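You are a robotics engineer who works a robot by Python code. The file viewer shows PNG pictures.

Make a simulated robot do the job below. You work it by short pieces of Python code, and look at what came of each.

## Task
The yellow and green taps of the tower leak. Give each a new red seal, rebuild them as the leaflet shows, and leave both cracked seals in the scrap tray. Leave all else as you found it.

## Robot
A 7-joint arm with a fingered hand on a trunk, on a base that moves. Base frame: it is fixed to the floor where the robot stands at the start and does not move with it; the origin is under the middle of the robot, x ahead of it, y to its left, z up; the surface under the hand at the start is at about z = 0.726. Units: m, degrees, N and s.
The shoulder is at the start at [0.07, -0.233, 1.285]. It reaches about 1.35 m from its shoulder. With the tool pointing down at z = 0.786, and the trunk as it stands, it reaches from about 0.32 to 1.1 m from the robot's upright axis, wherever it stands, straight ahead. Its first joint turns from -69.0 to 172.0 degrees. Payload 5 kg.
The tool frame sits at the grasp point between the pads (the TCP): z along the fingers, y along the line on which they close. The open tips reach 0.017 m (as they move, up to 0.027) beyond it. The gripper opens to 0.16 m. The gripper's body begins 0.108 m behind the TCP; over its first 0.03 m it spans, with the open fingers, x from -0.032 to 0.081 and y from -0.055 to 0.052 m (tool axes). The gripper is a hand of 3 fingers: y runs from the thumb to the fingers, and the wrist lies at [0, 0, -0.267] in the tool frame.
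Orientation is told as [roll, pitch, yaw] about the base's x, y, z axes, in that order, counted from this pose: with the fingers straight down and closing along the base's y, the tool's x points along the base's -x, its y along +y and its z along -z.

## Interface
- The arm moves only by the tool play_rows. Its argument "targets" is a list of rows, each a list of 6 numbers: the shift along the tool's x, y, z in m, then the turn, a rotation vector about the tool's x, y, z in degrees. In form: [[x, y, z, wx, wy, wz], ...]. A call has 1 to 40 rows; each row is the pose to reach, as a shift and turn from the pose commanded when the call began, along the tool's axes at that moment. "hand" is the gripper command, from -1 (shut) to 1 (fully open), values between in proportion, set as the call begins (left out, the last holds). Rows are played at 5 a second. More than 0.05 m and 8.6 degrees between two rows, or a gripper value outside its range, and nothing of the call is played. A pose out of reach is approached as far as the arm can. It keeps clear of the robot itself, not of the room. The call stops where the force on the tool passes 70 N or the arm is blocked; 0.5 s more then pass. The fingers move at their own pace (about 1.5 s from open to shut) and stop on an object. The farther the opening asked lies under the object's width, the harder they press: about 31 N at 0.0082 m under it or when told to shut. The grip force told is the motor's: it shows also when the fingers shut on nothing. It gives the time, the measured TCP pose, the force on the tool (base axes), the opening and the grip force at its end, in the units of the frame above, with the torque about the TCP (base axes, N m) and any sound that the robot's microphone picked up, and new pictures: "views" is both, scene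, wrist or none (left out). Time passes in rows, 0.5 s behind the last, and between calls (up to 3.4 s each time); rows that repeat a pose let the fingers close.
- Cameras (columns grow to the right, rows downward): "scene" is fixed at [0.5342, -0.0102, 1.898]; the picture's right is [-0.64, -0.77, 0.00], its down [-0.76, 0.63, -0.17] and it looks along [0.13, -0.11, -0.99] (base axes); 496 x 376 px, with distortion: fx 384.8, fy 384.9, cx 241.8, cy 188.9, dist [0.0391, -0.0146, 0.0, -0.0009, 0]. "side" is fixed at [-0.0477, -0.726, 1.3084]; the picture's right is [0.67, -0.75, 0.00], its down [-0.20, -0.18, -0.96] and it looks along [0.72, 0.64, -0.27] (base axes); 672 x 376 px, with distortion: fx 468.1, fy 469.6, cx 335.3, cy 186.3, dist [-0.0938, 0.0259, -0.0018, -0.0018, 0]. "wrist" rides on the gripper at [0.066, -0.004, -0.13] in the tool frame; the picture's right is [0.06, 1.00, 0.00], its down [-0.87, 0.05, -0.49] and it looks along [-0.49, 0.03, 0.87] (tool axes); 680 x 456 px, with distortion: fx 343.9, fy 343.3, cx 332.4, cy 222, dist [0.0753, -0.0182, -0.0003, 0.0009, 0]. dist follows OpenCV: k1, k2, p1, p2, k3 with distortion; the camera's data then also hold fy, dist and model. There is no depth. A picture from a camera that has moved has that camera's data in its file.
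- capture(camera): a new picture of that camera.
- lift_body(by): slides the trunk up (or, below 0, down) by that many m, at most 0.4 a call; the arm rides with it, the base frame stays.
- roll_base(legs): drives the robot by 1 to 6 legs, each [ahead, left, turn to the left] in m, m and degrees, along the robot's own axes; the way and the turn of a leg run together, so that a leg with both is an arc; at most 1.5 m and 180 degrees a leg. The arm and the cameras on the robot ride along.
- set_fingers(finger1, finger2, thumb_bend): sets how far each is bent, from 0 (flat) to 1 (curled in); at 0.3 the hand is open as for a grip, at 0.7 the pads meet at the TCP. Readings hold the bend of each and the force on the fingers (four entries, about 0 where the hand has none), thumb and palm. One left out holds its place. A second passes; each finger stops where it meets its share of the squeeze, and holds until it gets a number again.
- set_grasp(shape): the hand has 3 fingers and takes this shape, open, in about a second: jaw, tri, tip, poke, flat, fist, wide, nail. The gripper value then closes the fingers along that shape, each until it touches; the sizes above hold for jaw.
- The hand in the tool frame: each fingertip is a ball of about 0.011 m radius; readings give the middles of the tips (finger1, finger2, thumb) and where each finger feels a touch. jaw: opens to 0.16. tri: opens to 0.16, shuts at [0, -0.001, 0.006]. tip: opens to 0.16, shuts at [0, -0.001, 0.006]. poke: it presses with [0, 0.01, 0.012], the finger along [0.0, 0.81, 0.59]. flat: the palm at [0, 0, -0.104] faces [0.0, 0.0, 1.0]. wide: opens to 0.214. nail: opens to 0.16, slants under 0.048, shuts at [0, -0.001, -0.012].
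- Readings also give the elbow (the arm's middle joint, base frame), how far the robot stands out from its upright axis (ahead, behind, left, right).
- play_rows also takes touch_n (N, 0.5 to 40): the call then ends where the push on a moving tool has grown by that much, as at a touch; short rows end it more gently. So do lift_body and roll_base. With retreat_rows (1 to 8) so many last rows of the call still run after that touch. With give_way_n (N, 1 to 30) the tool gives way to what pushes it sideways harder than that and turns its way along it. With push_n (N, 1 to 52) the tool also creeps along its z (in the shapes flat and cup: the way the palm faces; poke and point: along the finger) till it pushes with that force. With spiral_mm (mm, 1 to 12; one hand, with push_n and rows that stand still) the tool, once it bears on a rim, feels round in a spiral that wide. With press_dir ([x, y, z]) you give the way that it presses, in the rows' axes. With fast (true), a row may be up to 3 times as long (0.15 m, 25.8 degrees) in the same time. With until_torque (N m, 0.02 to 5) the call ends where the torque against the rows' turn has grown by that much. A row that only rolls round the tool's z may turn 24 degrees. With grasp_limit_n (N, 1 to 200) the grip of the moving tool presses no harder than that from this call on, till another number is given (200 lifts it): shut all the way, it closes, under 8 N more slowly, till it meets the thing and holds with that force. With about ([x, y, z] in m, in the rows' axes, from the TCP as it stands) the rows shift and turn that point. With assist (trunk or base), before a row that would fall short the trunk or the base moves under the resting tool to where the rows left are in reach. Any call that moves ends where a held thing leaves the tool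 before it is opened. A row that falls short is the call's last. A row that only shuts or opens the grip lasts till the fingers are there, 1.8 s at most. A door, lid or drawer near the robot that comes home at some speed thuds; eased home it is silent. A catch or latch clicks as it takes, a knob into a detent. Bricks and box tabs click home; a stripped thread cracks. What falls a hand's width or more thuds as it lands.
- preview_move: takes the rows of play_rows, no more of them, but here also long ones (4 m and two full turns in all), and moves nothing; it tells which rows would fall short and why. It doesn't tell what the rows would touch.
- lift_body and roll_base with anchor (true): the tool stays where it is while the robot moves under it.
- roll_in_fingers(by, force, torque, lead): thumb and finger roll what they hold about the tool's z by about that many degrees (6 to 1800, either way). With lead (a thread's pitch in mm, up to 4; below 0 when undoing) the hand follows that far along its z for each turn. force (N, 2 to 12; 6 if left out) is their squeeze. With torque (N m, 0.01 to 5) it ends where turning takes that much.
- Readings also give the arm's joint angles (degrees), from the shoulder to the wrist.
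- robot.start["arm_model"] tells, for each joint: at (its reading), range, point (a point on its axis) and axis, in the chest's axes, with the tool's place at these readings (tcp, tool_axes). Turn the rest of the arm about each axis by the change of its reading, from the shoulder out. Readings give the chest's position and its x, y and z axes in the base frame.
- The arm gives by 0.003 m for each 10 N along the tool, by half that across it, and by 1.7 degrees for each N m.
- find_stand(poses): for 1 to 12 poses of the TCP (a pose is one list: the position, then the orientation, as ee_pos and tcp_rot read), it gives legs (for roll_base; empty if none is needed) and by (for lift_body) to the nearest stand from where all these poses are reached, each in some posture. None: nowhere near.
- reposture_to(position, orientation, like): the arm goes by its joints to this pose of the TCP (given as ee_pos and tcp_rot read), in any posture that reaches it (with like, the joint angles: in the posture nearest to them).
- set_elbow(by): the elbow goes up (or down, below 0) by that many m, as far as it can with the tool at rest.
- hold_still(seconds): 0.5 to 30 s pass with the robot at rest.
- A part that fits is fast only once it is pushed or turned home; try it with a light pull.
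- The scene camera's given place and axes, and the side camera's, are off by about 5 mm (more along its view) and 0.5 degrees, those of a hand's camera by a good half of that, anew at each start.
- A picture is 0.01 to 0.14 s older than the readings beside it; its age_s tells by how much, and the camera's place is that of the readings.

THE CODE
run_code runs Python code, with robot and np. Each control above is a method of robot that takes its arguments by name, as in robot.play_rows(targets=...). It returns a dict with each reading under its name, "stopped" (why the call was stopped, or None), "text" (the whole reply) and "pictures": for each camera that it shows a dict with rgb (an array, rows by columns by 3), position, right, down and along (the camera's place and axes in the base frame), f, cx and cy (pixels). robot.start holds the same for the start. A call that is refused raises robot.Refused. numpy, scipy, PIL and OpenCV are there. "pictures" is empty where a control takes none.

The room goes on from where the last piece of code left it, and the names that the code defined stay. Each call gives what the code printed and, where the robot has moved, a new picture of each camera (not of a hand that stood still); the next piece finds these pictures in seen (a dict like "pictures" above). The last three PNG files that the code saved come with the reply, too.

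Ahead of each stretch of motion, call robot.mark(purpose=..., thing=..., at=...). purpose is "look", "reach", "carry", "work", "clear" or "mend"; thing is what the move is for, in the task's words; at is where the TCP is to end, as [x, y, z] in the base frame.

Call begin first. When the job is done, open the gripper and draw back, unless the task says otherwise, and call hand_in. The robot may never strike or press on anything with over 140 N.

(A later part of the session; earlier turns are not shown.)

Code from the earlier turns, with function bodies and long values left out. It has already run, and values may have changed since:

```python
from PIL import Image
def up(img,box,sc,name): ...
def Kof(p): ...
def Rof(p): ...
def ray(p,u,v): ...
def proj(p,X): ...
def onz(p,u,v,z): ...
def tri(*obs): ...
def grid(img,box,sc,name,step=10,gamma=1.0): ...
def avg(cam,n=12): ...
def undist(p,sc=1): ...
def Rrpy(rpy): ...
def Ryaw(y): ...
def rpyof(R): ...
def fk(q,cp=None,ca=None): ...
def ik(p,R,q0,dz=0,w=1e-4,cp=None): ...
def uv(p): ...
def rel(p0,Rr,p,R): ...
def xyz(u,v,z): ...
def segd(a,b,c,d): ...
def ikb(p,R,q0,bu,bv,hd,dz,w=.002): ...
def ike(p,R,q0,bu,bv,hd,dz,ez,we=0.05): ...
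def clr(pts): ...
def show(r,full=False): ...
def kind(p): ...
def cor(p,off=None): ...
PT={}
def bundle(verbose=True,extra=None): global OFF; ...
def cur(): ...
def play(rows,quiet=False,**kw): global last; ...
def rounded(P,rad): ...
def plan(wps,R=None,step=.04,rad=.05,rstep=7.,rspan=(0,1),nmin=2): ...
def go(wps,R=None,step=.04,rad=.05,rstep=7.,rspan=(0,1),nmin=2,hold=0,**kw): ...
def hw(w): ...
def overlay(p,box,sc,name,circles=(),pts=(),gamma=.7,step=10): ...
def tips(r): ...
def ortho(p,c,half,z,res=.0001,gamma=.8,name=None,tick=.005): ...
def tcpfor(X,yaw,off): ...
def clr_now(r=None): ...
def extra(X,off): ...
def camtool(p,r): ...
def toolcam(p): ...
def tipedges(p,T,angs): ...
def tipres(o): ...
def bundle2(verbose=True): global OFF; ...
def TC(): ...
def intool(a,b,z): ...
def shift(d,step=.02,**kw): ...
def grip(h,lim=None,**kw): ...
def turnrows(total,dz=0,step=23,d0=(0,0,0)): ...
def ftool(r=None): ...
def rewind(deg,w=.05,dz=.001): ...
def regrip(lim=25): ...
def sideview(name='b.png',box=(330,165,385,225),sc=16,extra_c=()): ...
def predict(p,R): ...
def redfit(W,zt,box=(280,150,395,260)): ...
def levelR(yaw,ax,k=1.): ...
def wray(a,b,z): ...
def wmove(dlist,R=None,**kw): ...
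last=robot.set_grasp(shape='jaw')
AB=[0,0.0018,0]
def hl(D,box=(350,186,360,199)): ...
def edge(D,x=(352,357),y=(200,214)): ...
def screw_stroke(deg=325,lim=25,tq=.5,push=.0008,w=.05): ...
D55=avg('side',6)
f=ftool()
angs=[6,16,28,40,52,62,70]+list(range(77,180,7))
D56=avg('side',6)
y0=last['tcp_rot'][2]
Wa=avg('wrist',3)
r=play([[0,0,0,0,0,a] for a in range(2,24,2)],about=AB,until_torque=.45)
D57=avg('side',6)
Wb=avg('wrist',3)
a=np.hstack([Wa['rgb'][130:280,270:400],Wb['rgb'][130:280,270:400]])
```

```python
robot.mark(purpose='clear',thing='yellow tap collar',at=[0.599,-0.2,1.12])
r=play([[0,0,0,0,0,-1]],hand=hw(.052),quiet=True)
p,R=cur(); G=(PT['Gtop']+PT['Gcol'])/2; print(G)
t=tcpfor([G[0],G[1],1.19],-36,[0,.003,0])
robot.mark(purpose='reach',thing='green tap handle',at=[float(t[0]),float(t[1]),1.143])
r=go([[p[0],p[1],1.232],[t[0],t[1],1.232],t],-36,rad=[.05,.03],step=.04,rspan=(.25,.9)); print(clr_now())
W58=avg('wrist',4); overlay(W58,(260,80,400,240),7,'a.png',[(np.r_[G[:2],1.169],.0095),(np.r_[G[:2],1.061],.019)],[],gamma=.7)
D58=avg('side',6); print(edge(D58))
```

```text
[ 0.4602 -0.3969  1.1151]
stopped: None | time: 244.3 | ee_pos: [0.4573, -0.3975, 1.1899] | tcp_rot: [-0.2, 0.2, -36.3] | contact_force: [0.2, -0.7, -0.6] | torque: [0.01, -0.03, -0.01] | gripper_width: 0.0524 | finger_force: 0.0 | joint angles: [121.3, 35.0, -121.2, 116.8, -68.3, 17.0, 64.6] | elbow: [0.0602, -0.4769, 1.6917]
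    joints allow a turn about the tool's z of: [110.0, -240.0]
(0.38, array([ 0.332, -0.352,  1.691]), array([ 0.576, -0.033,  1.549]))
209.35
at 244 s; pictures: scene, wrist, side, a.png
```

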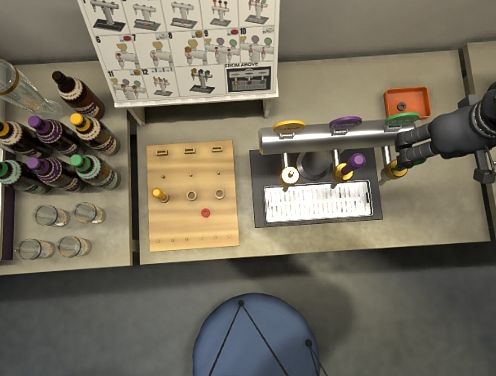

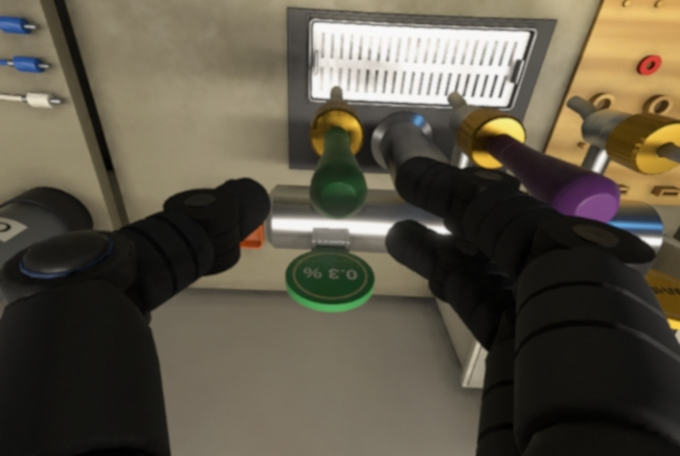

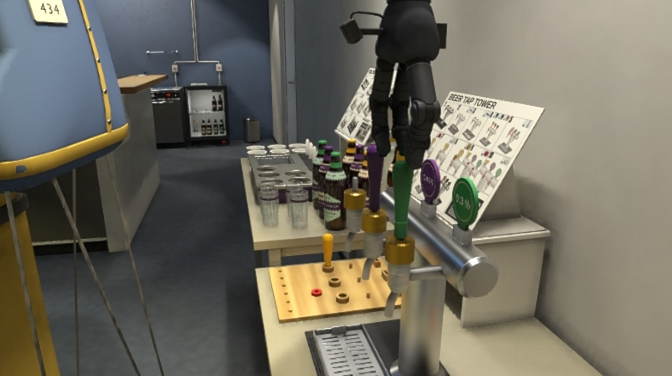

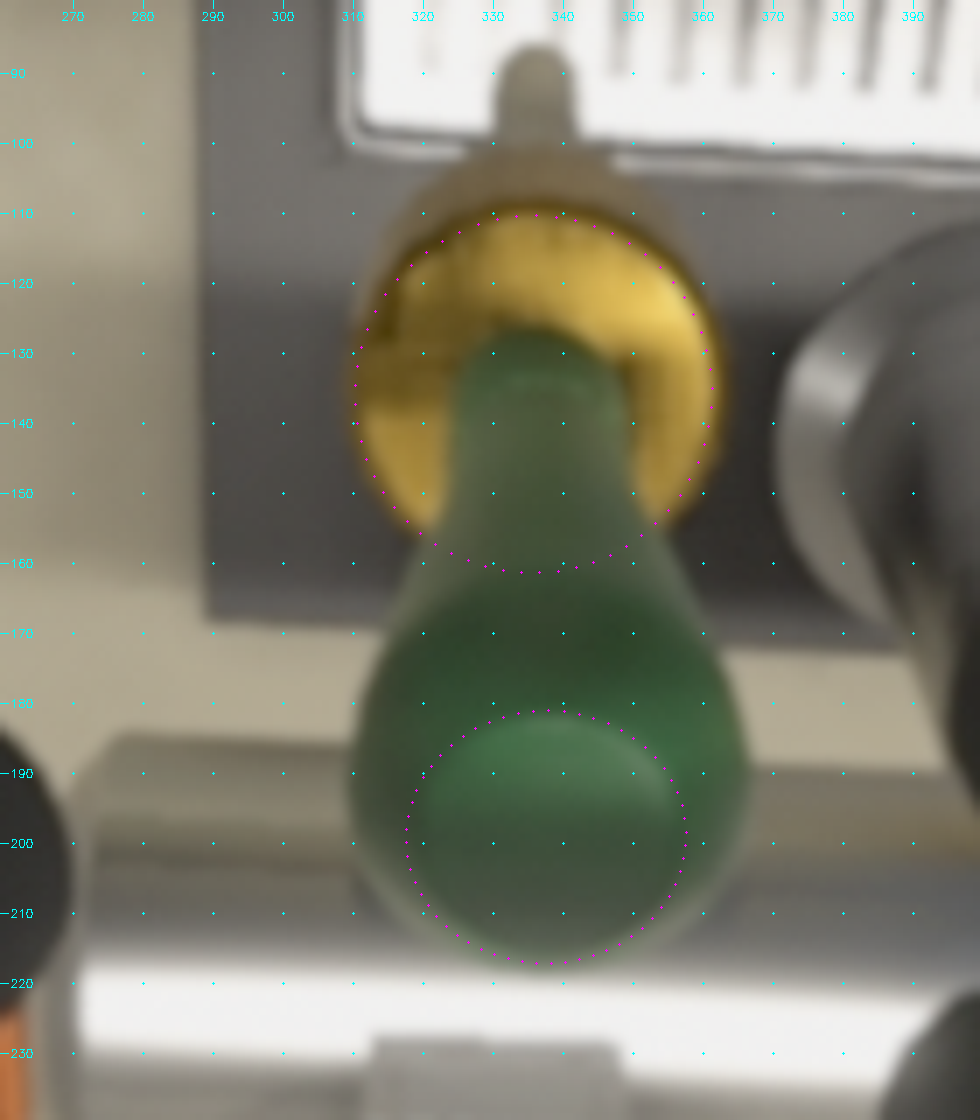

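```python
p,R=cur(); a=intool(338.2,198.8,p[2]-1.169); b=intool(336.2,135.3,p[2]-1.061); print(a,b)
c=.75*a+.25*b; dx,dy=c[0],c[1]-.0028; dz=p[2]-1.1425
r=play([[dx*.7,dy*.7,dz*.25,0,0,0],[dx,dy,dz*.65,0,0,0],[dx,dy,dz*.92,0,0,0],[dx,dy,dz,0,0,0]],hand=hw(.036),grasp_limit_n=20)
r=play([[0]*6]*2,hand=-1); print(r['finger forces'],r['fingertips']); HG=last
W59=avg('wrist',3);D59=avg('side',6)
robot.mark(purpose='work',thing='green tap handle',at=[0.459,-0.399,1.187])
r=play([[0,0,-z,0,0,0] for z in (.003,.006,.010,.015,.020,.025,.030,.035,.040,.044)],touch_n=18); print(r['finger forces'])
W60=avg('wrist',3);D60=avg('side',6)
a=np.hstack([D59['rgb'][150:290,375:430],D60['rgb'][150:290,375:430]]); Image.fromarray((255*(a/255.)**.7).astype(np.uint8)).resize((770,980),Image.BICUBIC).save('a.png')
```

```text
[-0.0025  0.003   0.0209] [-0.0017  0.0034  0.1289]
stopped: None | time: 245.4 | ee_pos: [0.4593, -0.4009, 1.1412] | tcp_rot: [-0.2, 0.2, -36.3] | contact_force: [0.5, -0.2, -0.8] | torque: [-0.03, 0.01, -0.04] | gripper_width: 0.0346 | finger_force: 0.0 | joint angles: [117.6, 34.6, -122.6, 116.2, -66.3, 13.0, 64.5] | elbow: [0.0742, -0.4879, 1.6634]
    joints allow a turn about the tool's z of: [110.0, -240.0]
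stopped: None | time: 246.9 | ee_pos: [0.4603, -0.4011, 1.1407] | tcp_rot: [-0.1, 0.2, -36.3] | contact_force: [0.3, 0.2, -0.1] | torque: [0.08, -0.03, 0.02] | gripper_width: 0.0162 | finger_force: 14.0 | joint angles: [117.5, 34.6, -122.6, 116.2, -66.2, 13.0, 64.4] | elbow: [0.0719, -0.4897, 1.6643]
    mean force: [0.1, 0.3, 0.07] / touch: [[0.0092, 0.0121, 0.006], [-0.0089, 0.01, 0.0057], [0.0011, -0.0092, 0.0029]] / joints allow a turn about the tool's z of: [110.0, -240.0]
[6.1, 5.2, 0.1, 0.0, 11.4, 0.0] [[0.0152, 0.0188, 0.0054], [-0.0148, 0.0161, 0.0066], [-0.0001, -0.0185, 0.0043]]
stopped: None | time: 249.2 | ee_pos: [0.4589, -0.3996, 1.1874] | tcp_rot: [-0.2, 0.1, -36.3] | contact_force: [-0.1, 0.4, -0.2] | torque: [0.02, -0.07, 0.0] | gripper_width: 0.0147 | finger_force: 13.9 | joint angles: [121.2, 34.9, -121.7, 116.5, -67.9, 16.8, 64.4] | elbow: [0.0624, -0.4787, 1.6929]
    touch: [[0.0084, 0.0119, 0.0065], [-0.0086, 0.0096, 0.0059], [0.0007, -0.0096, 0.0037]] / joints allow a turn about the tool's z of: [110.0, -240.0] / heard: pop
[7.0, 5.6, 0.1, 0.0, 11.8, 0.1]
at 249 s; pictures: scene, wrist, side, a.png
```

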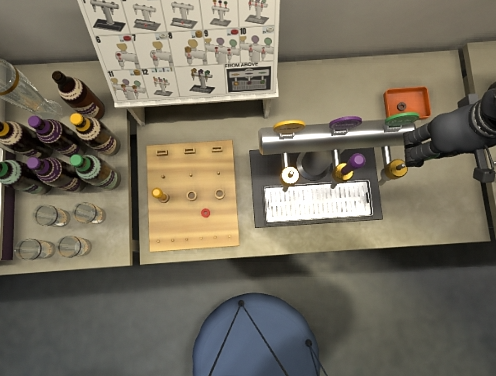

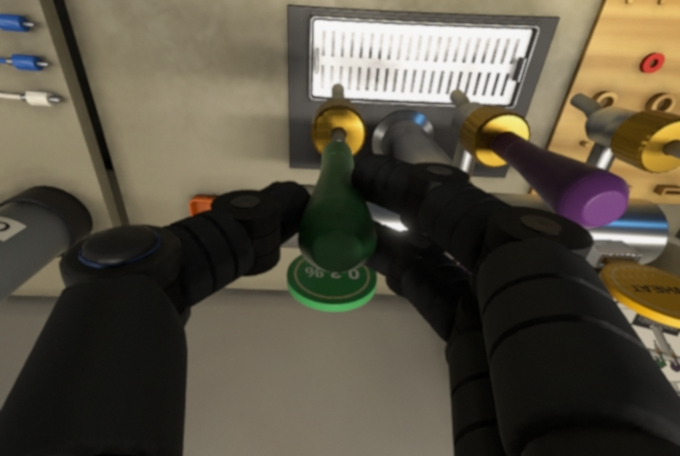

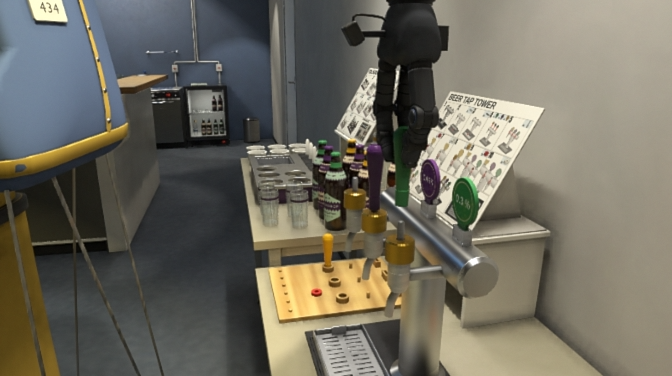

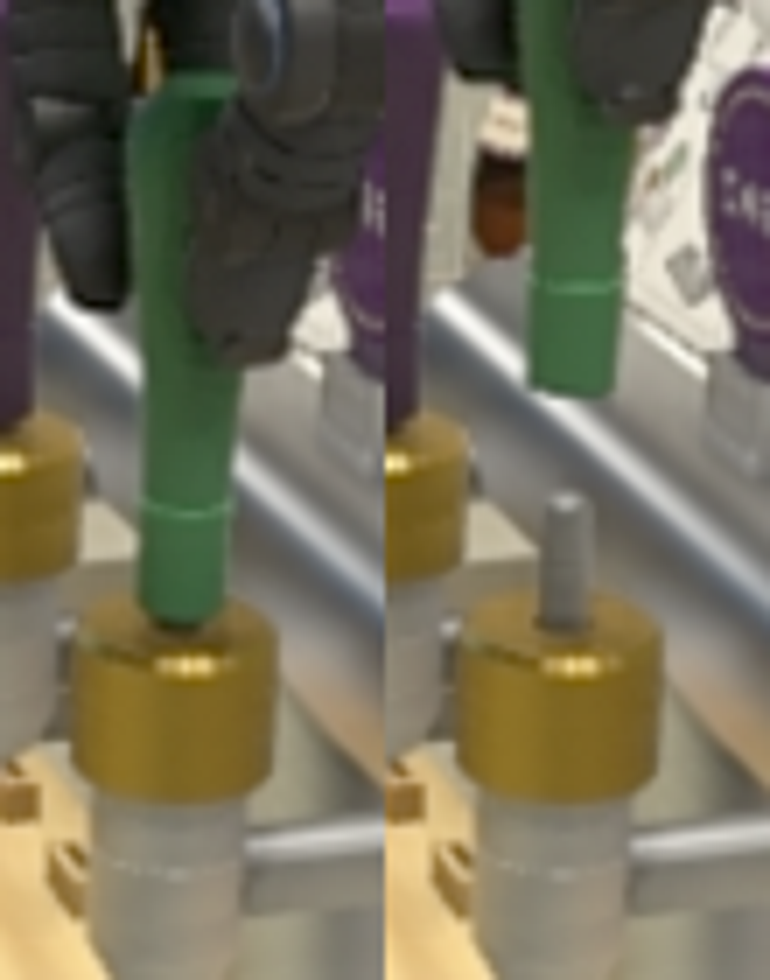

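```python
grid(W60['rgb'],(290,110,390,290),6,'b.png',10,.55)
RG=np.array([0.7190,-0.0693,0.7475])
t=tcpfor([RG[0],RG[1],0.832],-36,[-.002,.005,0])
robot.mark(purpose='carry',thing='green tap handle',at=[float(t[0]),float(t[1]),0.807])
r=go([xyz(.535,.0,1.2),xyz(.555,.33,1.2),t+[0,0,.17],t],-36,rad=[.04,.1,.08],step=.045); print(clr_now(),r['finger forces'])
W61=avg('wrist',4); overlay(W61,(280,110,390,290),6,'a.png',[(RG,.01)],[RG],gamma=.55)
D61=avg('side',6); overlay(D61,(320,250,365,310),16,'c.png',[],[RG],gamma=.7,step=5)
```

```text
stopped: None | time: 253.5 | ee_pos: [0.7165, -0.073, 0.8324] | tcp_rot: [0.2, 0.1, -35.7] | contact_force: [0.0, -1.2, -0.6] | torque: [-0.03, -0.04, -0.02] | gripper_width: 0.0147 | finger_force: 14.0 | joint angles: [88.1, -7.9, -122.8, 89.9, -57.3, -2.0, 83.9] | elbow: [0.4546, -0.3189, 1.4239]
    touch: [[0.0101, 0.0117, 0.0054], [-0.0104, 0.0106, 0.0051], [0.0015, -0.0102, 0.0042]] / joints allow a turn about the tool's z of: [100.0, -270.0]
(0.167, array([0.558, 0.012, 1.425]), array([0.623, 0.365, 1.194])) [10.0, 9.3, 0.0, 0.0, 16.4, 0.0]
at 253 s; pictures: scene, wrist, side, b.png, a.png, c.png
```

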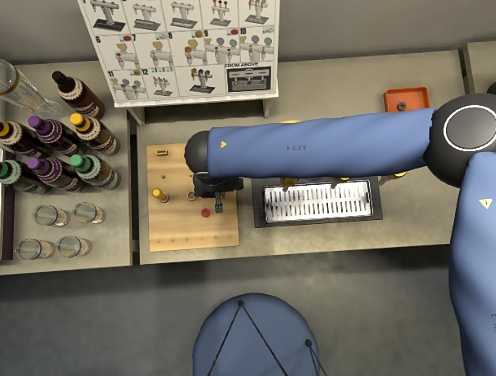

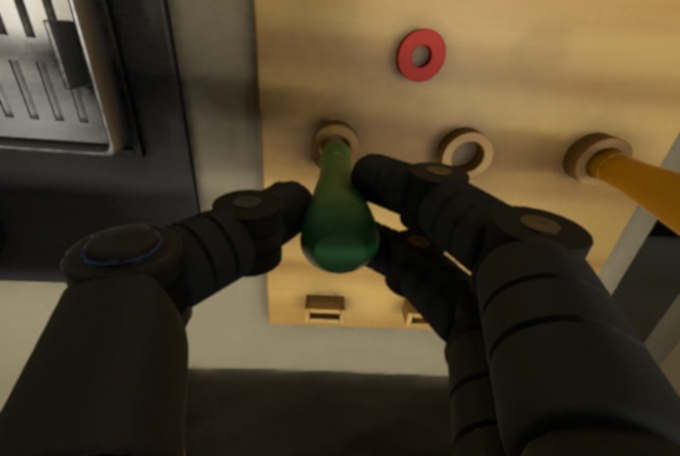

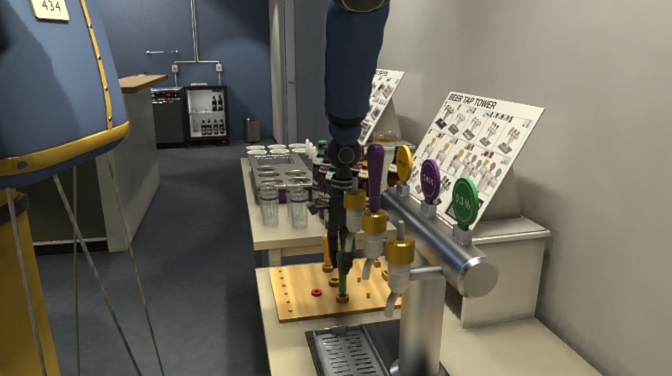

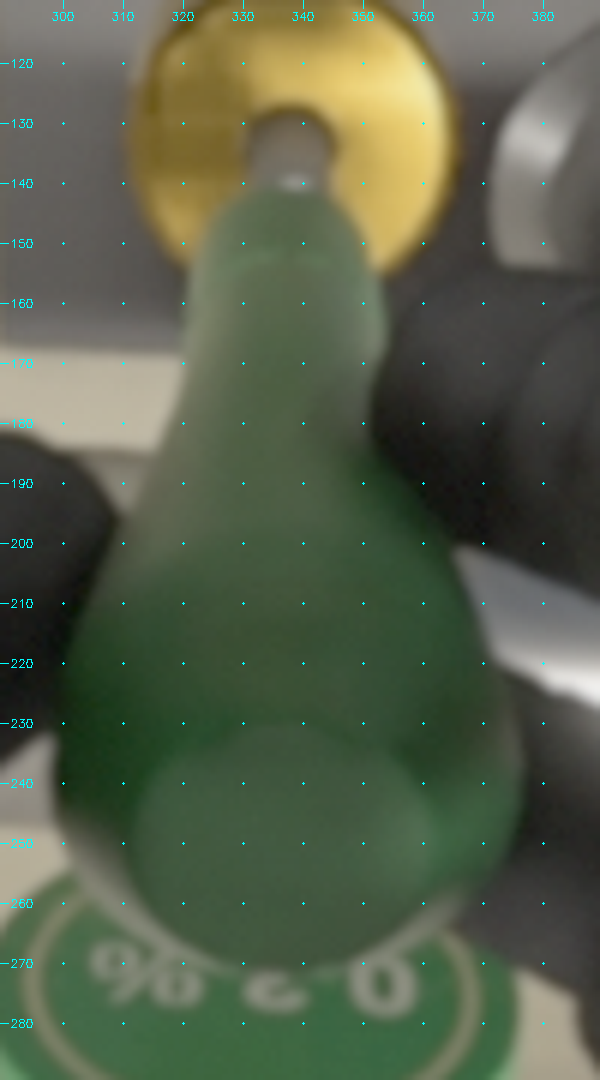

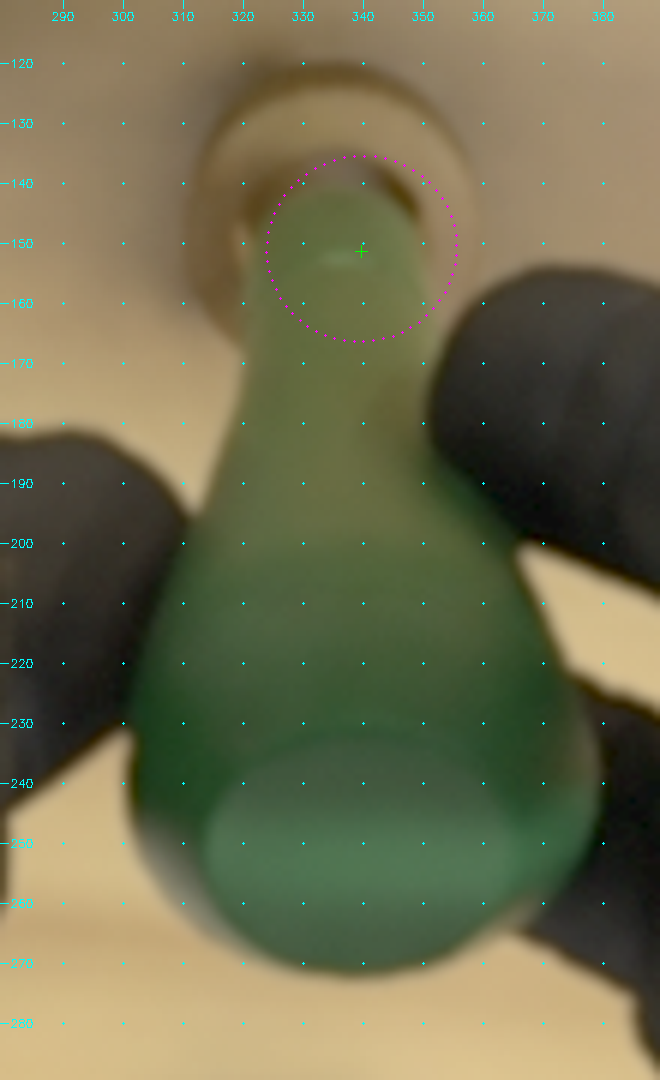

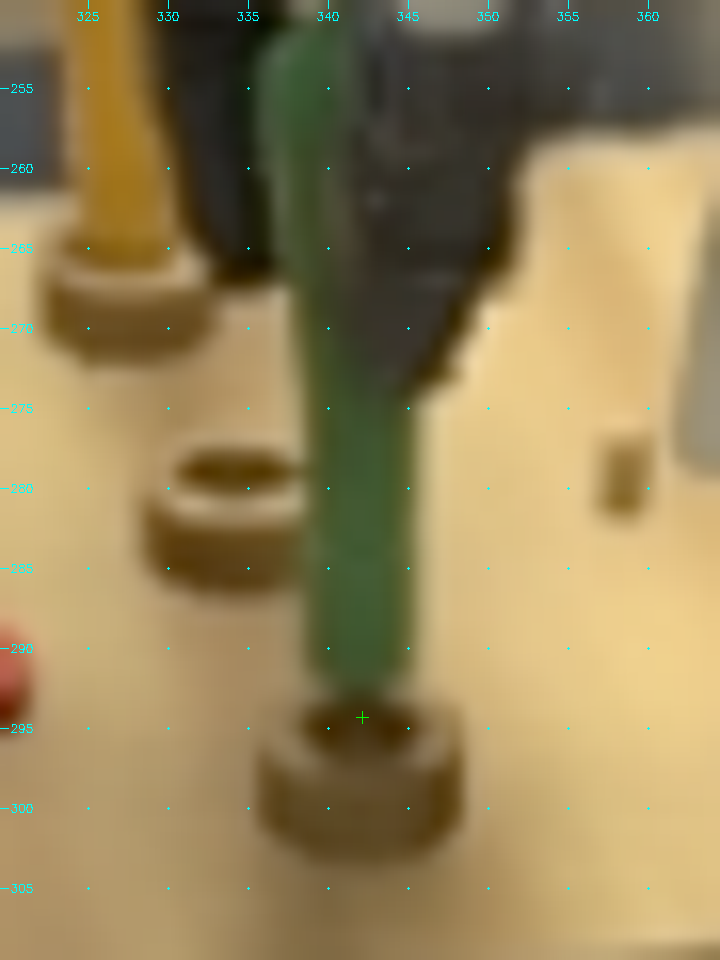

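```python
p,R=cur(); d=intool(335,149.7,p[2]-.7475)-intool(335.7,154.5,.0728); print(d)
r=play([[d[0],d[1],z,0,0,0] for z in (.005,.010,.015,.019,.023,.026,.029,.032)],touch_n=3); print(clr_now())
HGB=np.array(last['ee_pos']); WHG=avg('wrist',2)
```

```text
[-0.0009 -0.0002  0.0121]
stopped: stopped in row 8: the force on the tool changed by as much as was asked; the commanded pose now lies on the row's line, as far along as the tool got | time: 255.5 | ee_pos: [0.7159, -0.0742, 0.807] | tcp_rot: [0.2, 0.0, -35.7] | contact_force: [-0.5, -0.9, 0.8] | torque: [-0.01, 0.0, -0.01] | gripper_width: 0.0156 | finger_force: 17.3 | joint angles: [86.3, -8.2, -123.9, 88.2, -56.3, -2.9, 82.9] | elbow: [0.4563, -0.3133, 1.4062]
    touch: [[0.0093, 0.0116, 0.0056], [-0.0103, 0.0108, 0.0057], [0.001, -0.0095, 0.0026]] / joints allow a turn about the tool's z of: [100.0, -270.0]
(0.152, array([0.556, 0.017, 1.405]), array([0.624, 0.364, 1.169]))
at 255 s; pictures: scene, wrist, side
```

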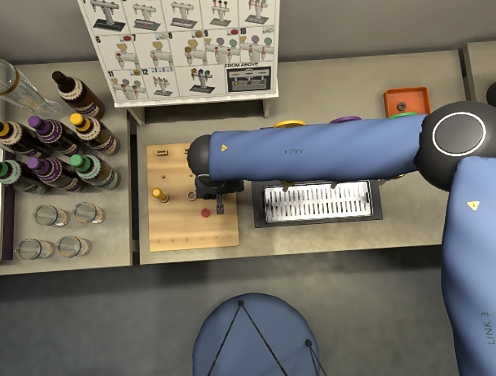

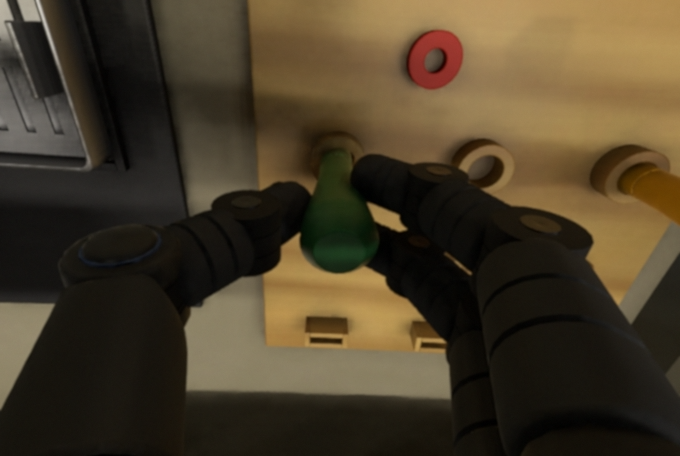

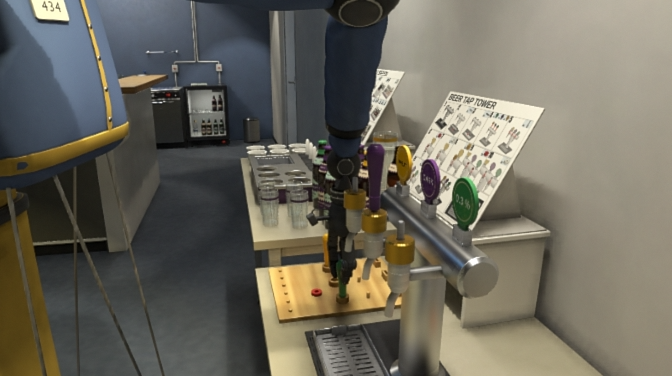

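```python
robot.mark(purpose='clear',thing='green tap handle',at=[0.716,-0.074,0.88])
r=play([[0]*6],hand=hw(.054),quiet=True)
p,R=cur(); GS=np.array([0.4605,-0.3975,1.0875])
t=tcpfor([GS[0],GS[1],1.112],-132,[0,.0018,0])
robot.mark(purpose='reach',thing='green tap collar',at=[float(t[0]),float(t[1]),1.053])
r=go([[p[0],p[1],1.225],[t[0],t[1],1.225],t],-132,rad=[.1,.04],step=.045,rspan=(.25,.85)); print(clr_now())
W62=avg('wrist',4); overlay(W62,(270,110,400,220),8,'a.png',[(np.r_[GS[:2],1.0612],.019)],[GS],gamma=.8)
```

```text
stopped: None | time: 263.3 | ee_pos: [0.4592, -0.3944, 1.1134] | tcp_rot: [0.2, -0.2, -132.3] | contact_force: [0.5, -0.1, 0.2] | torque: [0.01, -0.02, 0.01] | gripper_width: 0.0548 | finger_force: 0.1 | joint angles: [112.3, 35.6, -119.2, 116.4, -68.2, 8.8, 160.6] | elbow: [0.073, -0.5051, 1.6292]
    joints allow a turn about the tool's z of: [10.0, -330.0]
(0.308, array([ 0.358, -0.364,  1.628]), array([ 0.585, -0.037,  1.478]))
at 263 s; pictures: scene, wrist, side, a.png
```

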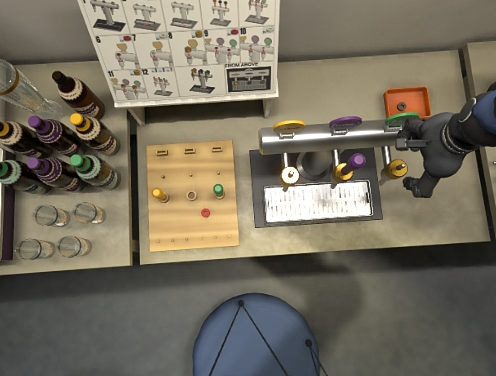

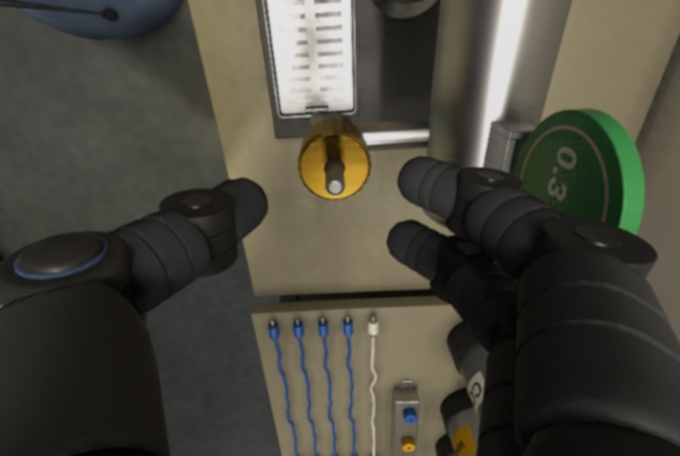

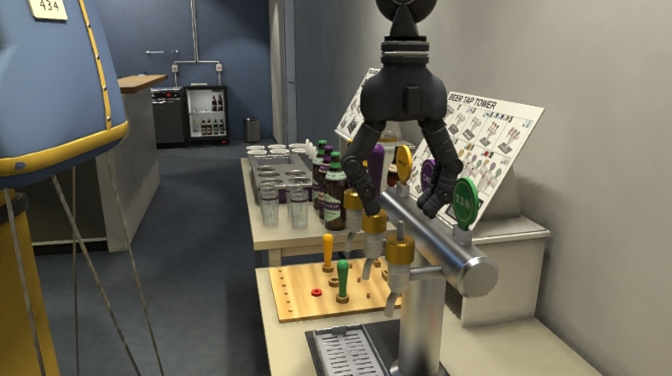

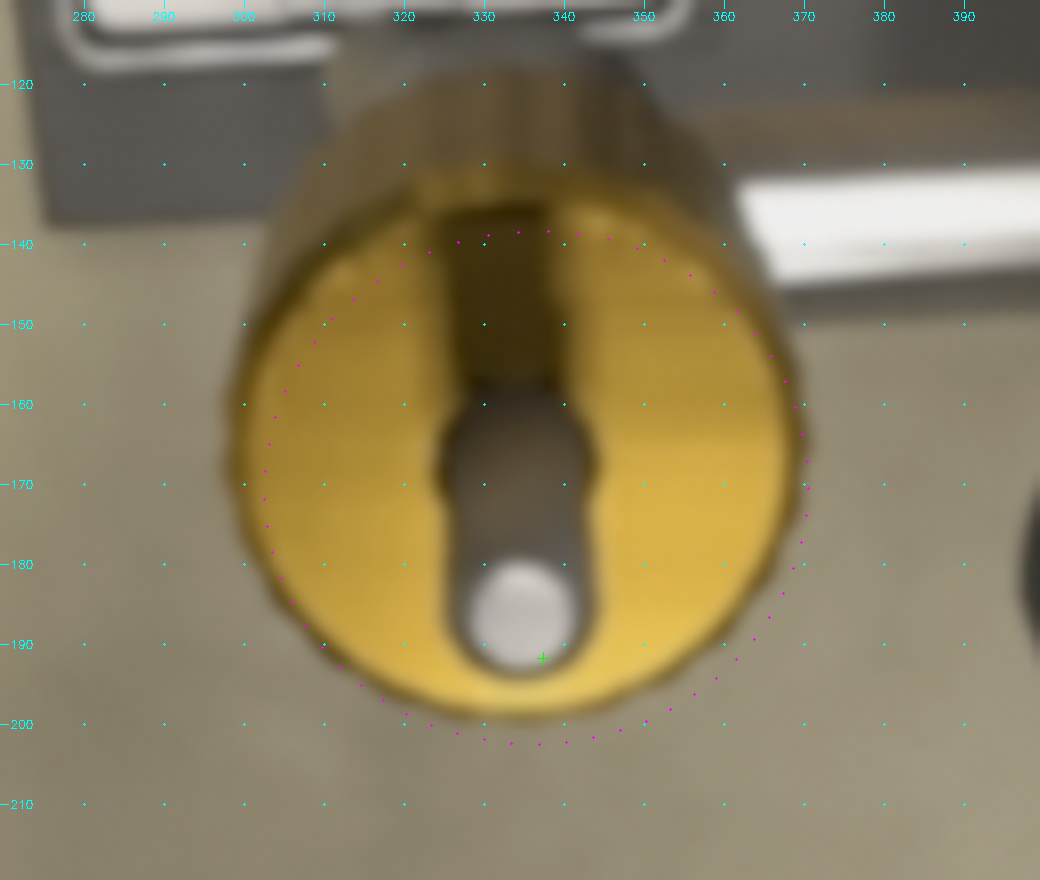

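```python
p,R=cur(); a=intool(334.2,167.7,p[2]-1.0605); b=intool(334.7,186.4,p[2]-1.0875); print(a,b)
c=(a+b)/2; dx,dy=c[0],c[1]-.0016; dz=p[2]-1.053
r=play([[dx*.7,dy*.7,dz*.2,0,0,0],[dx,dy,dz*.5,0,0,0],[dx,dy,dz*.8,0,0,0],[dx,dy,dz*.95,0,0,0],[dx,dy,dz,0,0,0]],hand=hw(.048),grasp_limit_n=30)
r=play([[0]*6]*3,hand=-1); print(r['finger forces'])
DG0=avg('side',6)
def edgeG(D): return edge(D,(396,403),(256,270))
print(edgeG(DG0))
robot.mark(purpose='work',thing='green tap collar',at=[0.46,-0.397,1.058])
r=play([[0,0,0,0,0,-a] for a in (2,4,5,5)],about=AB,until_torque=1.2); print(r['finger forces'])
```

```text
[0.0011 0.0011 0.0529] [0.0016 0.0011 0.0259]
stopped: None | time: 264.6 | ee_pos: [0.458, -0.3934, 1.052] | tcp_rot: [0.1, -0.2, -132.3] | contact_force: [-0.8, 0.5, 0.7] | torque: [0.0, -0.02, 0.0] | gripper_width: 0.0483 | finger_force: 0.0 | joint angles: [107.8, 34.9, -121.1, 115.3, -65.5, 4.2, 160.1] | elbow: [0.0883, -0.5092, 1.5917]
    joints allow a turn about the tool's z of: [10.0, -330.0]
stopped: None | time: 266.5 | ee_pos: [0.4583, -0.3937, 1.0515] | tcp_rot: [0.3, -0.1, -132.5] | contact_force: [1.4, -1.5, 0.2] | torque: [-0.03, -0.06, -0.09] | gripper_width: 0.0328 | finger_force: 29.9 | joint angles: [107.8, 35.0, -121.1, 115.4, -65.4, 3.9, 160.3] | elbow: [0.0872, -0.5121, 1.5898]
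    mean force: [0.61, -0.49, 0.09] / touch: [[0.0115, 0.02, 0.0061], [-0.0099, 0.0206, 0.0064], [-0.0009, -0.0168, 0.0037]] / joints allow a turn about the tool's z of: [10.0, -330.0]
[13.1, 12.7, 0.0, 0.0, 24.3, 0.1]
264.31
stopped: None | time: 267.3 | ee_pos: [0.4583, -0.3935, 1.0514] | tcp_rot: [0.2, 0.1, -127.9] | contact_force: [0.1, -2.5, 0.5] | torque: [-0.09, -0.03, -0.39] | gripper_width: 0.0328 | finger_force: 29.9 | joint angles: [107.9, 35.0, -121.2, 115.3, -65.2, 4.2, 155.5] | elbow: [0.0893, -0.5113, 1.5908]
    touch: [[0.0127, 0.0196, 0.0055], [-0.0099, 0.0196, 0.0065], [-0.0013, -0.0169, 0.0032]] / joints allow a turn about the tool's z of: [20.0, -330.0]
[12.8, 15.7, 0.0, 0.0, 26.3, 0.0]
at 267 s; pictures: scene, wrist, side
```

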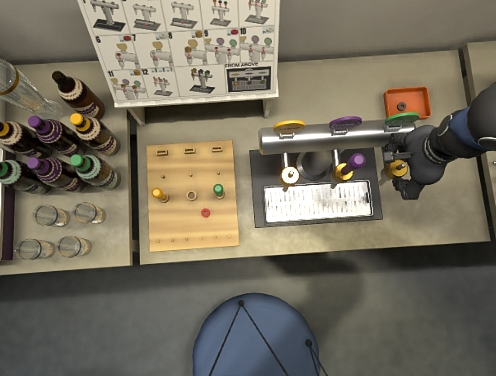

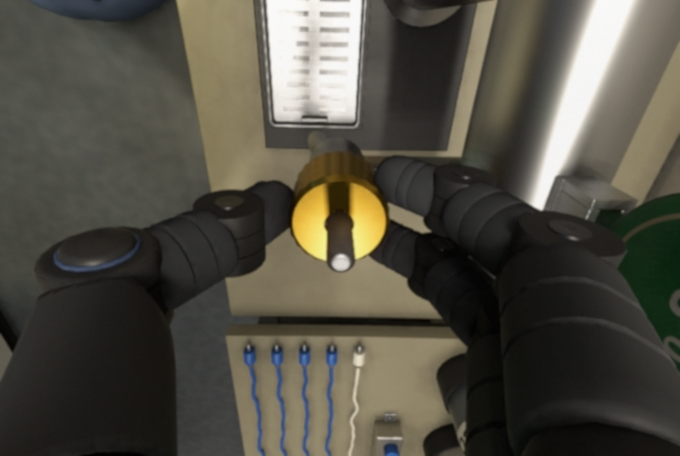

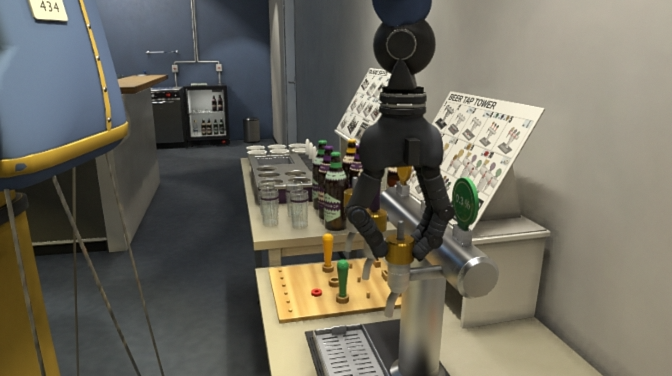

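```python
r=play([[0,0,0,0,0,-a] for a in (3,6,7,7)],about=AB,until_torque=1.2); print(r['finger forces'])
T12=r['torque']
f=ftool()
AB=[0,0.0022,0]
rows=turnrows(-313,dz=-.0013,d0=(f[0]*.00012,f[1]*.00012,-.0005))
r=play(rows+[rows[-1]],about=AB,until_torque=1.0); print(r['finger forces'],edgeG(avg('side',6)))
```

```text
stopped: None | time: 268.2 | ee_pos: [0.4581, -0.3938, 1.0514] | tcp_rot: [0.4, 0.2, -120.8] | contact_force: [-0.1, -3.9, -0.1] | torque: [-0.07, -0.02, -0.32] | gripper_width: 0.0328 | finger_force: 30.4 | joint angles: [108.4, 34.8, -122.3, 115.4, -64.3, 4.1, 148.6] | elbow: [0.0901, -0.511, 1.5977]
    touch: [[0.0128, 0.02, 0.0058], [-0.0102, 0.0202, 0.0062], [-0.0013, -0.0175, 0.0038]] / joints allow a turn about the tool's z of: [20.0, -320.0]
[12.9, 16.5, 0.0, 0.1, 25.8, 0.0]
stopped: None | time: 271.8 | ee_pos: [0.4594, -0.3931, 1.0529] | tcp_rot: [0.1, 0.2, -167.0] | contact_force: [2.1, -2.6, -0.7] | torque: [-0.03, -0.06, -0.03] | gripper_width: 0.0322 | finger_force: 30.1 | joint angles: [120.6, 25.3, -141.6, 116.5, -45.7, 9.5, -160.2] | elbow: [0.1473, -0.4621, 1.7026]
    touch: [[0.0117, 0.0194, 0.0065], [-0.0105, 0.0211, 0.0057], [-0.0009, -0.0181, 0.0039]] / joints allow a turn about the tool's z of: [340.0, -10.0]
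[15.6, 14.7, 0.1, 0.0, 25.6, 0.0] 263.59
at 272 s; pictures: scene, wrist, side
```

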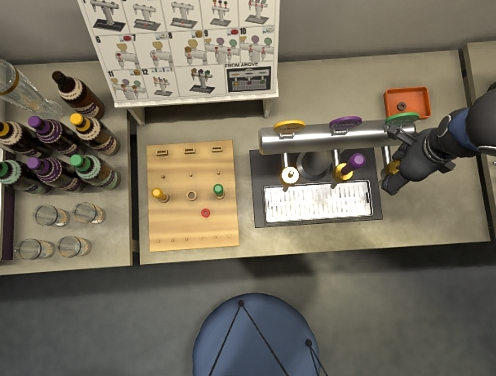

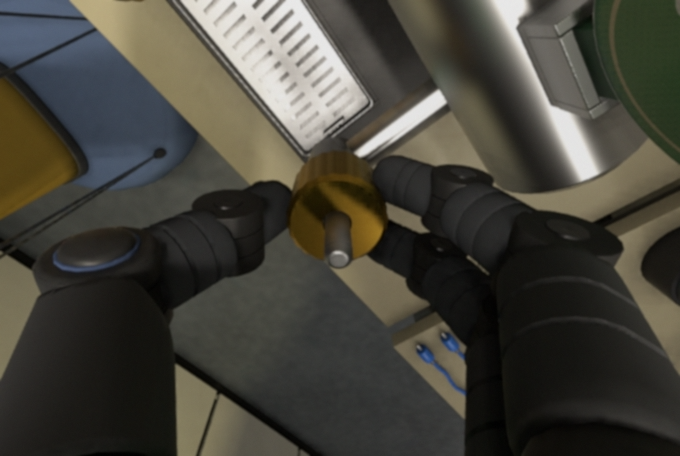

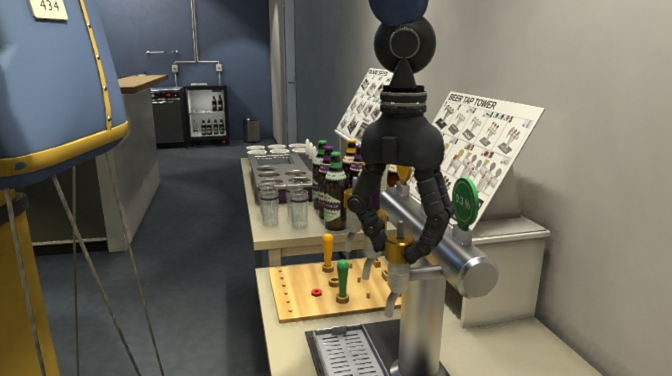

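```python
def unscrew_stroke(back=325,deg=325,lim=25,pull=.0005,w=.05):
    f=ftool()
    play([[f[0]*.00015,f[1]*.00015,0,0,0,0]],hand=hw(w),quiet=True)
    play(turnrows(back),about=AB,quiet=True)
    play([[0]*6],hand=-1,grasp_limit_n=lim,quiet=True)
    f=ftool()
    rows=turnrows(-deg,dz=-.0015*deg/360,d0=(f[0]*.00012,f[1]*.00012,-pull))
    r=play(rows+[rows[-1]]*2,about=AB,until_torque=.8); print(r['finger forces'],edgeG(avg('side',5))); return r
r=unscrew_stroke()
if r['stopped'] is None and np.linalg.norm(r['mean force'])<10: r=unscrew_stroke()
```

```text
stopped: None | time: 282.2 | ee_pos: [0.4602, -0.3929, 1.056] | tcp_rot: [0.0, -0.3, -167.1] | contact_force: [-2.5, -2.5, -0.3] | torque: [0.0, 0.02, -0.03] | gripper_width: 0.0313 | finger_force: 24.6 | joint angles: [116.5, 29.2, -133.8, 115.9, -54.1, 8.1, -162.2] | elbow: [0.1222, -0.4851, 1.6599]
    mean force: [-1.17, -0.24, 0.08] / touch: [[0.0119, 0.0198, 0.0061], [-0.0093, 0.0204, 0.0064], [-0.0015, -0.0183, 0.0054]] / joints allow a turn about the tool's z of: [340.0, -10.0]
[13.3, 12.9, 0.1, 0.0, 21.9, 0.0] 262.63
stopped: None | time: 292.6 | ee_pos: [0.4602, -0.3938, 1.0571] | tcp_rot: [0.3, 0.3, -167.0] | contact_force: [2.6, -0.2, -1.6] | torque: [-0.07, -0.01, -0.01] | gripper_width: 0.0331 | finger_force: 25.1 | joint angles: [118.3, 28.1, -136.8, 116.4, -50.6, 8.4, -161.6] | elbow: [0.1294, -0.4752, 1.6792]
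    mean force: [3.84, 1.04, -0.92] / touch: [[0.01, 0.0213, 0.0054], [-0.0121, 0.0222, 0.0062], [0.0006, -0.0174, 0.004]] / joints allow a turn about the tool's z of: [340.0, -10.0]
[12.5, 14.2, 0.0, 0.1, 22.4, 0.1] 261.75
at 293 s; pictures: scene, wrist, side
```

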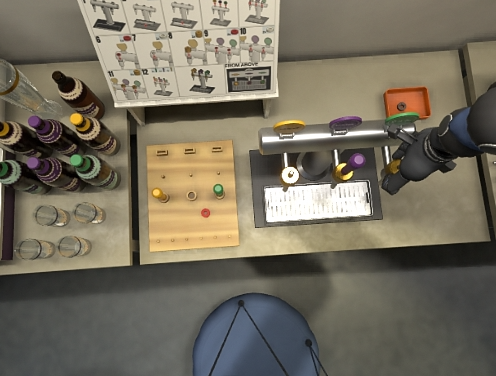

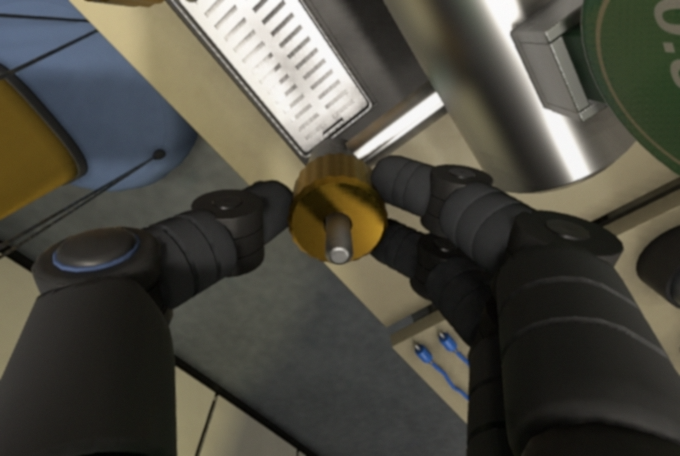

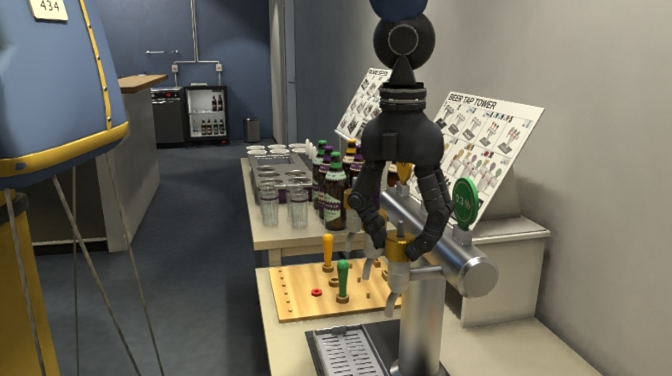

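```python
r=unscrew_stroke(325,186,pull=.002)
f=ftool()
robot.mark(purpose='carry',thing='green tap collar',at=[float(x) for x in xyz(.522,.53,.756)])
r=play([[f[0]*.00015,f[1]*.00015,-z,0,0,0] for z in (.004,.009,.014,.02,.026,.032,.038,.044,.05,.056,.06)],touch_n=6); print(r['finger forces'])
D63=avg('side',6);W63=avg('wrist',3)
overlay(D63,(372,185,428,285),10,'b.png',[],[GS],step=5)
```

```text
stopped: None | time: 301.7 | ee_pos: [0.463, -0.3973, 1.0608] | tcp_rot: [0.3, 0.2, 53.9] | contact_force: [-1.5, -1.0, -1.3] | torque: [-0.04, 0.01, -0.01] | gripper_width: 0.0316 | finger_force: 25.7 | joint angles: [112.2, 32.4, -126.6, 114.8, -60.9, 7.0, -25.4] | elbow: [0.1053, -0.499, 1.628]
    mean force: [-1.15, -1.03, -1.3] / touch: [[0.0108, 0.0194, 0.0057], [-0.0119, 0.0191, 0.0061], [0.0008, -0.0186, 0.0047]] / joints allow a turn about the tool's z of: [200.0, -150.0]
[12.2, 12.4, 0.1, 0.0, 22.0, 0.0] 258.68
stopped: None | time: 304.6 | ee_pos: [0.4619, -0.3956, 1.1204] | tcp_rot: [0.2, 0.1, 53.9] | contact_force: [-0.5, 0.0, -0.6] | torque: [-0.01, -0.02, 0.03] | gripper_width: 0.0316 | finger_force: 24.8 | joint angles: [116.3, 33.7, -124.1, 116.2, -64.2, 11.3, -24.9] | elbow: [0.0843, -0.4905, 1.6597]
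    touch: [[0.011, 0.0196, 0.0063], [-0.0121, 0.0187, 0.0062], [0.0013, -0.0177, 0.0035]] / joints allow a turn about the tool's z of: [200.0, -150.0]
[11.6, 12.9, 0.0, 0.0, 22.1, 0.0]
at 305 s; pictures: scene, wrist, side, b.png
```

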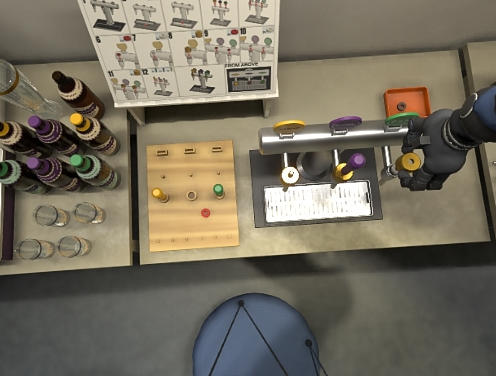

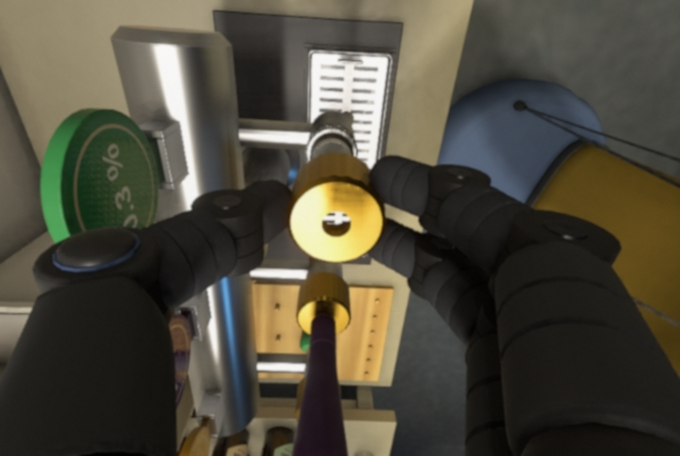

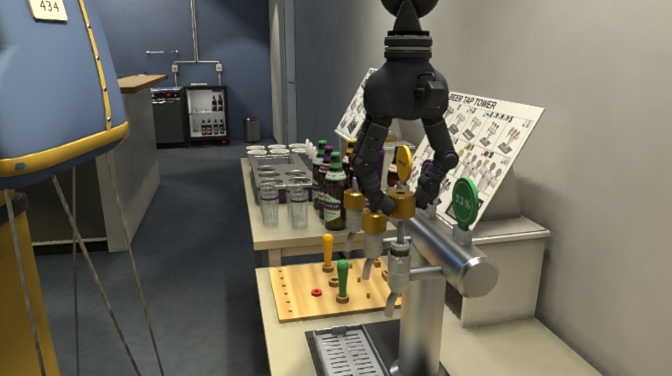

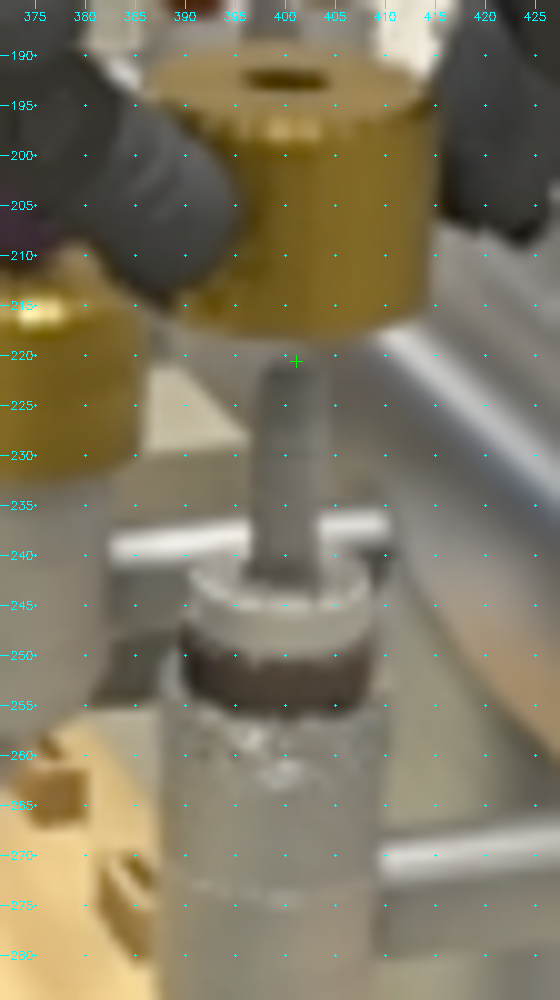

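```python
p,R=cur(); CB=xyz(.52,.515,.768)
r=go([[p[0],p[1],1.22],xyz(.54,.45,1.22),CB+[0,0,.2],CB],54,rad=[.04,.1,.08],step=.045); print(clr_now())
r=play([[0,0,z,0,0,0] for z in (.004,.008,.011,.014,.017,.02)],touch_n=3); print(clr_now())
CGB=last
```

```text
stopped: None | time: 310.1 | ee_pos: [0.7266, 0.1135, 0.7685] | tcp_rot: [-0.1, 0.0, 53.9] | contact_force: [0.4, 0.2, -1.5] | torque: [0.02, 0.04, 0.0] | gripper_width: 0.0313 | finger_force: 24.8 | joint angles: [77.2, -21.0, -120.7, 82.5, -62.7, -8.8, 1.2] | elbow: [0.5098, -0.1952, 1.33]
    touch: [[0.0114, 0.0196, 0.0058], [-0.0112, 0.0191, 0.0063], [0.0003, -0.0173, 0.0041]] / joints allow a turn about the tool's z of: [180.0, -170.0]
(0.189, array([0.532, 0.146, 1.329]), array([0.533, 0.523, 1.129]))
stopped: stopped in row 6: the force on the tool changed by as much as was asked; the commanded pose now lies on the row's line, as far along as the tool got | time: 311.8 | ee_pos: [0.7283, 0.1113, 0.7555] | tcp_rot: [-0.2, 0.0, 53.9] | contact_force: [0.6, 0.0, -0.5] | torque: [0.0, -0.02, -0.01] | gripper_width: 0.0318 | finger_force: 25.2 | joint angles: [71.1, -18.7, -115.7, 79.9, -67.8, -14.7, -3.7] | elbow: [0.4917, -0.2035, 1.2779]
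    touch: [[0.0113, 0.0191, 0.0051], [-0.0126, 0.0191, 0.006], [0.001, -0.0174, 0.0039]] / joints allow a turn about the tool's z of: [180.0, -170.0]
(0.149, array([0.52 , 0.129, 1.28 ]), array([0.542, 0.52 , 1.114]))
at 312 s; pictures: scene, wrist, side
```

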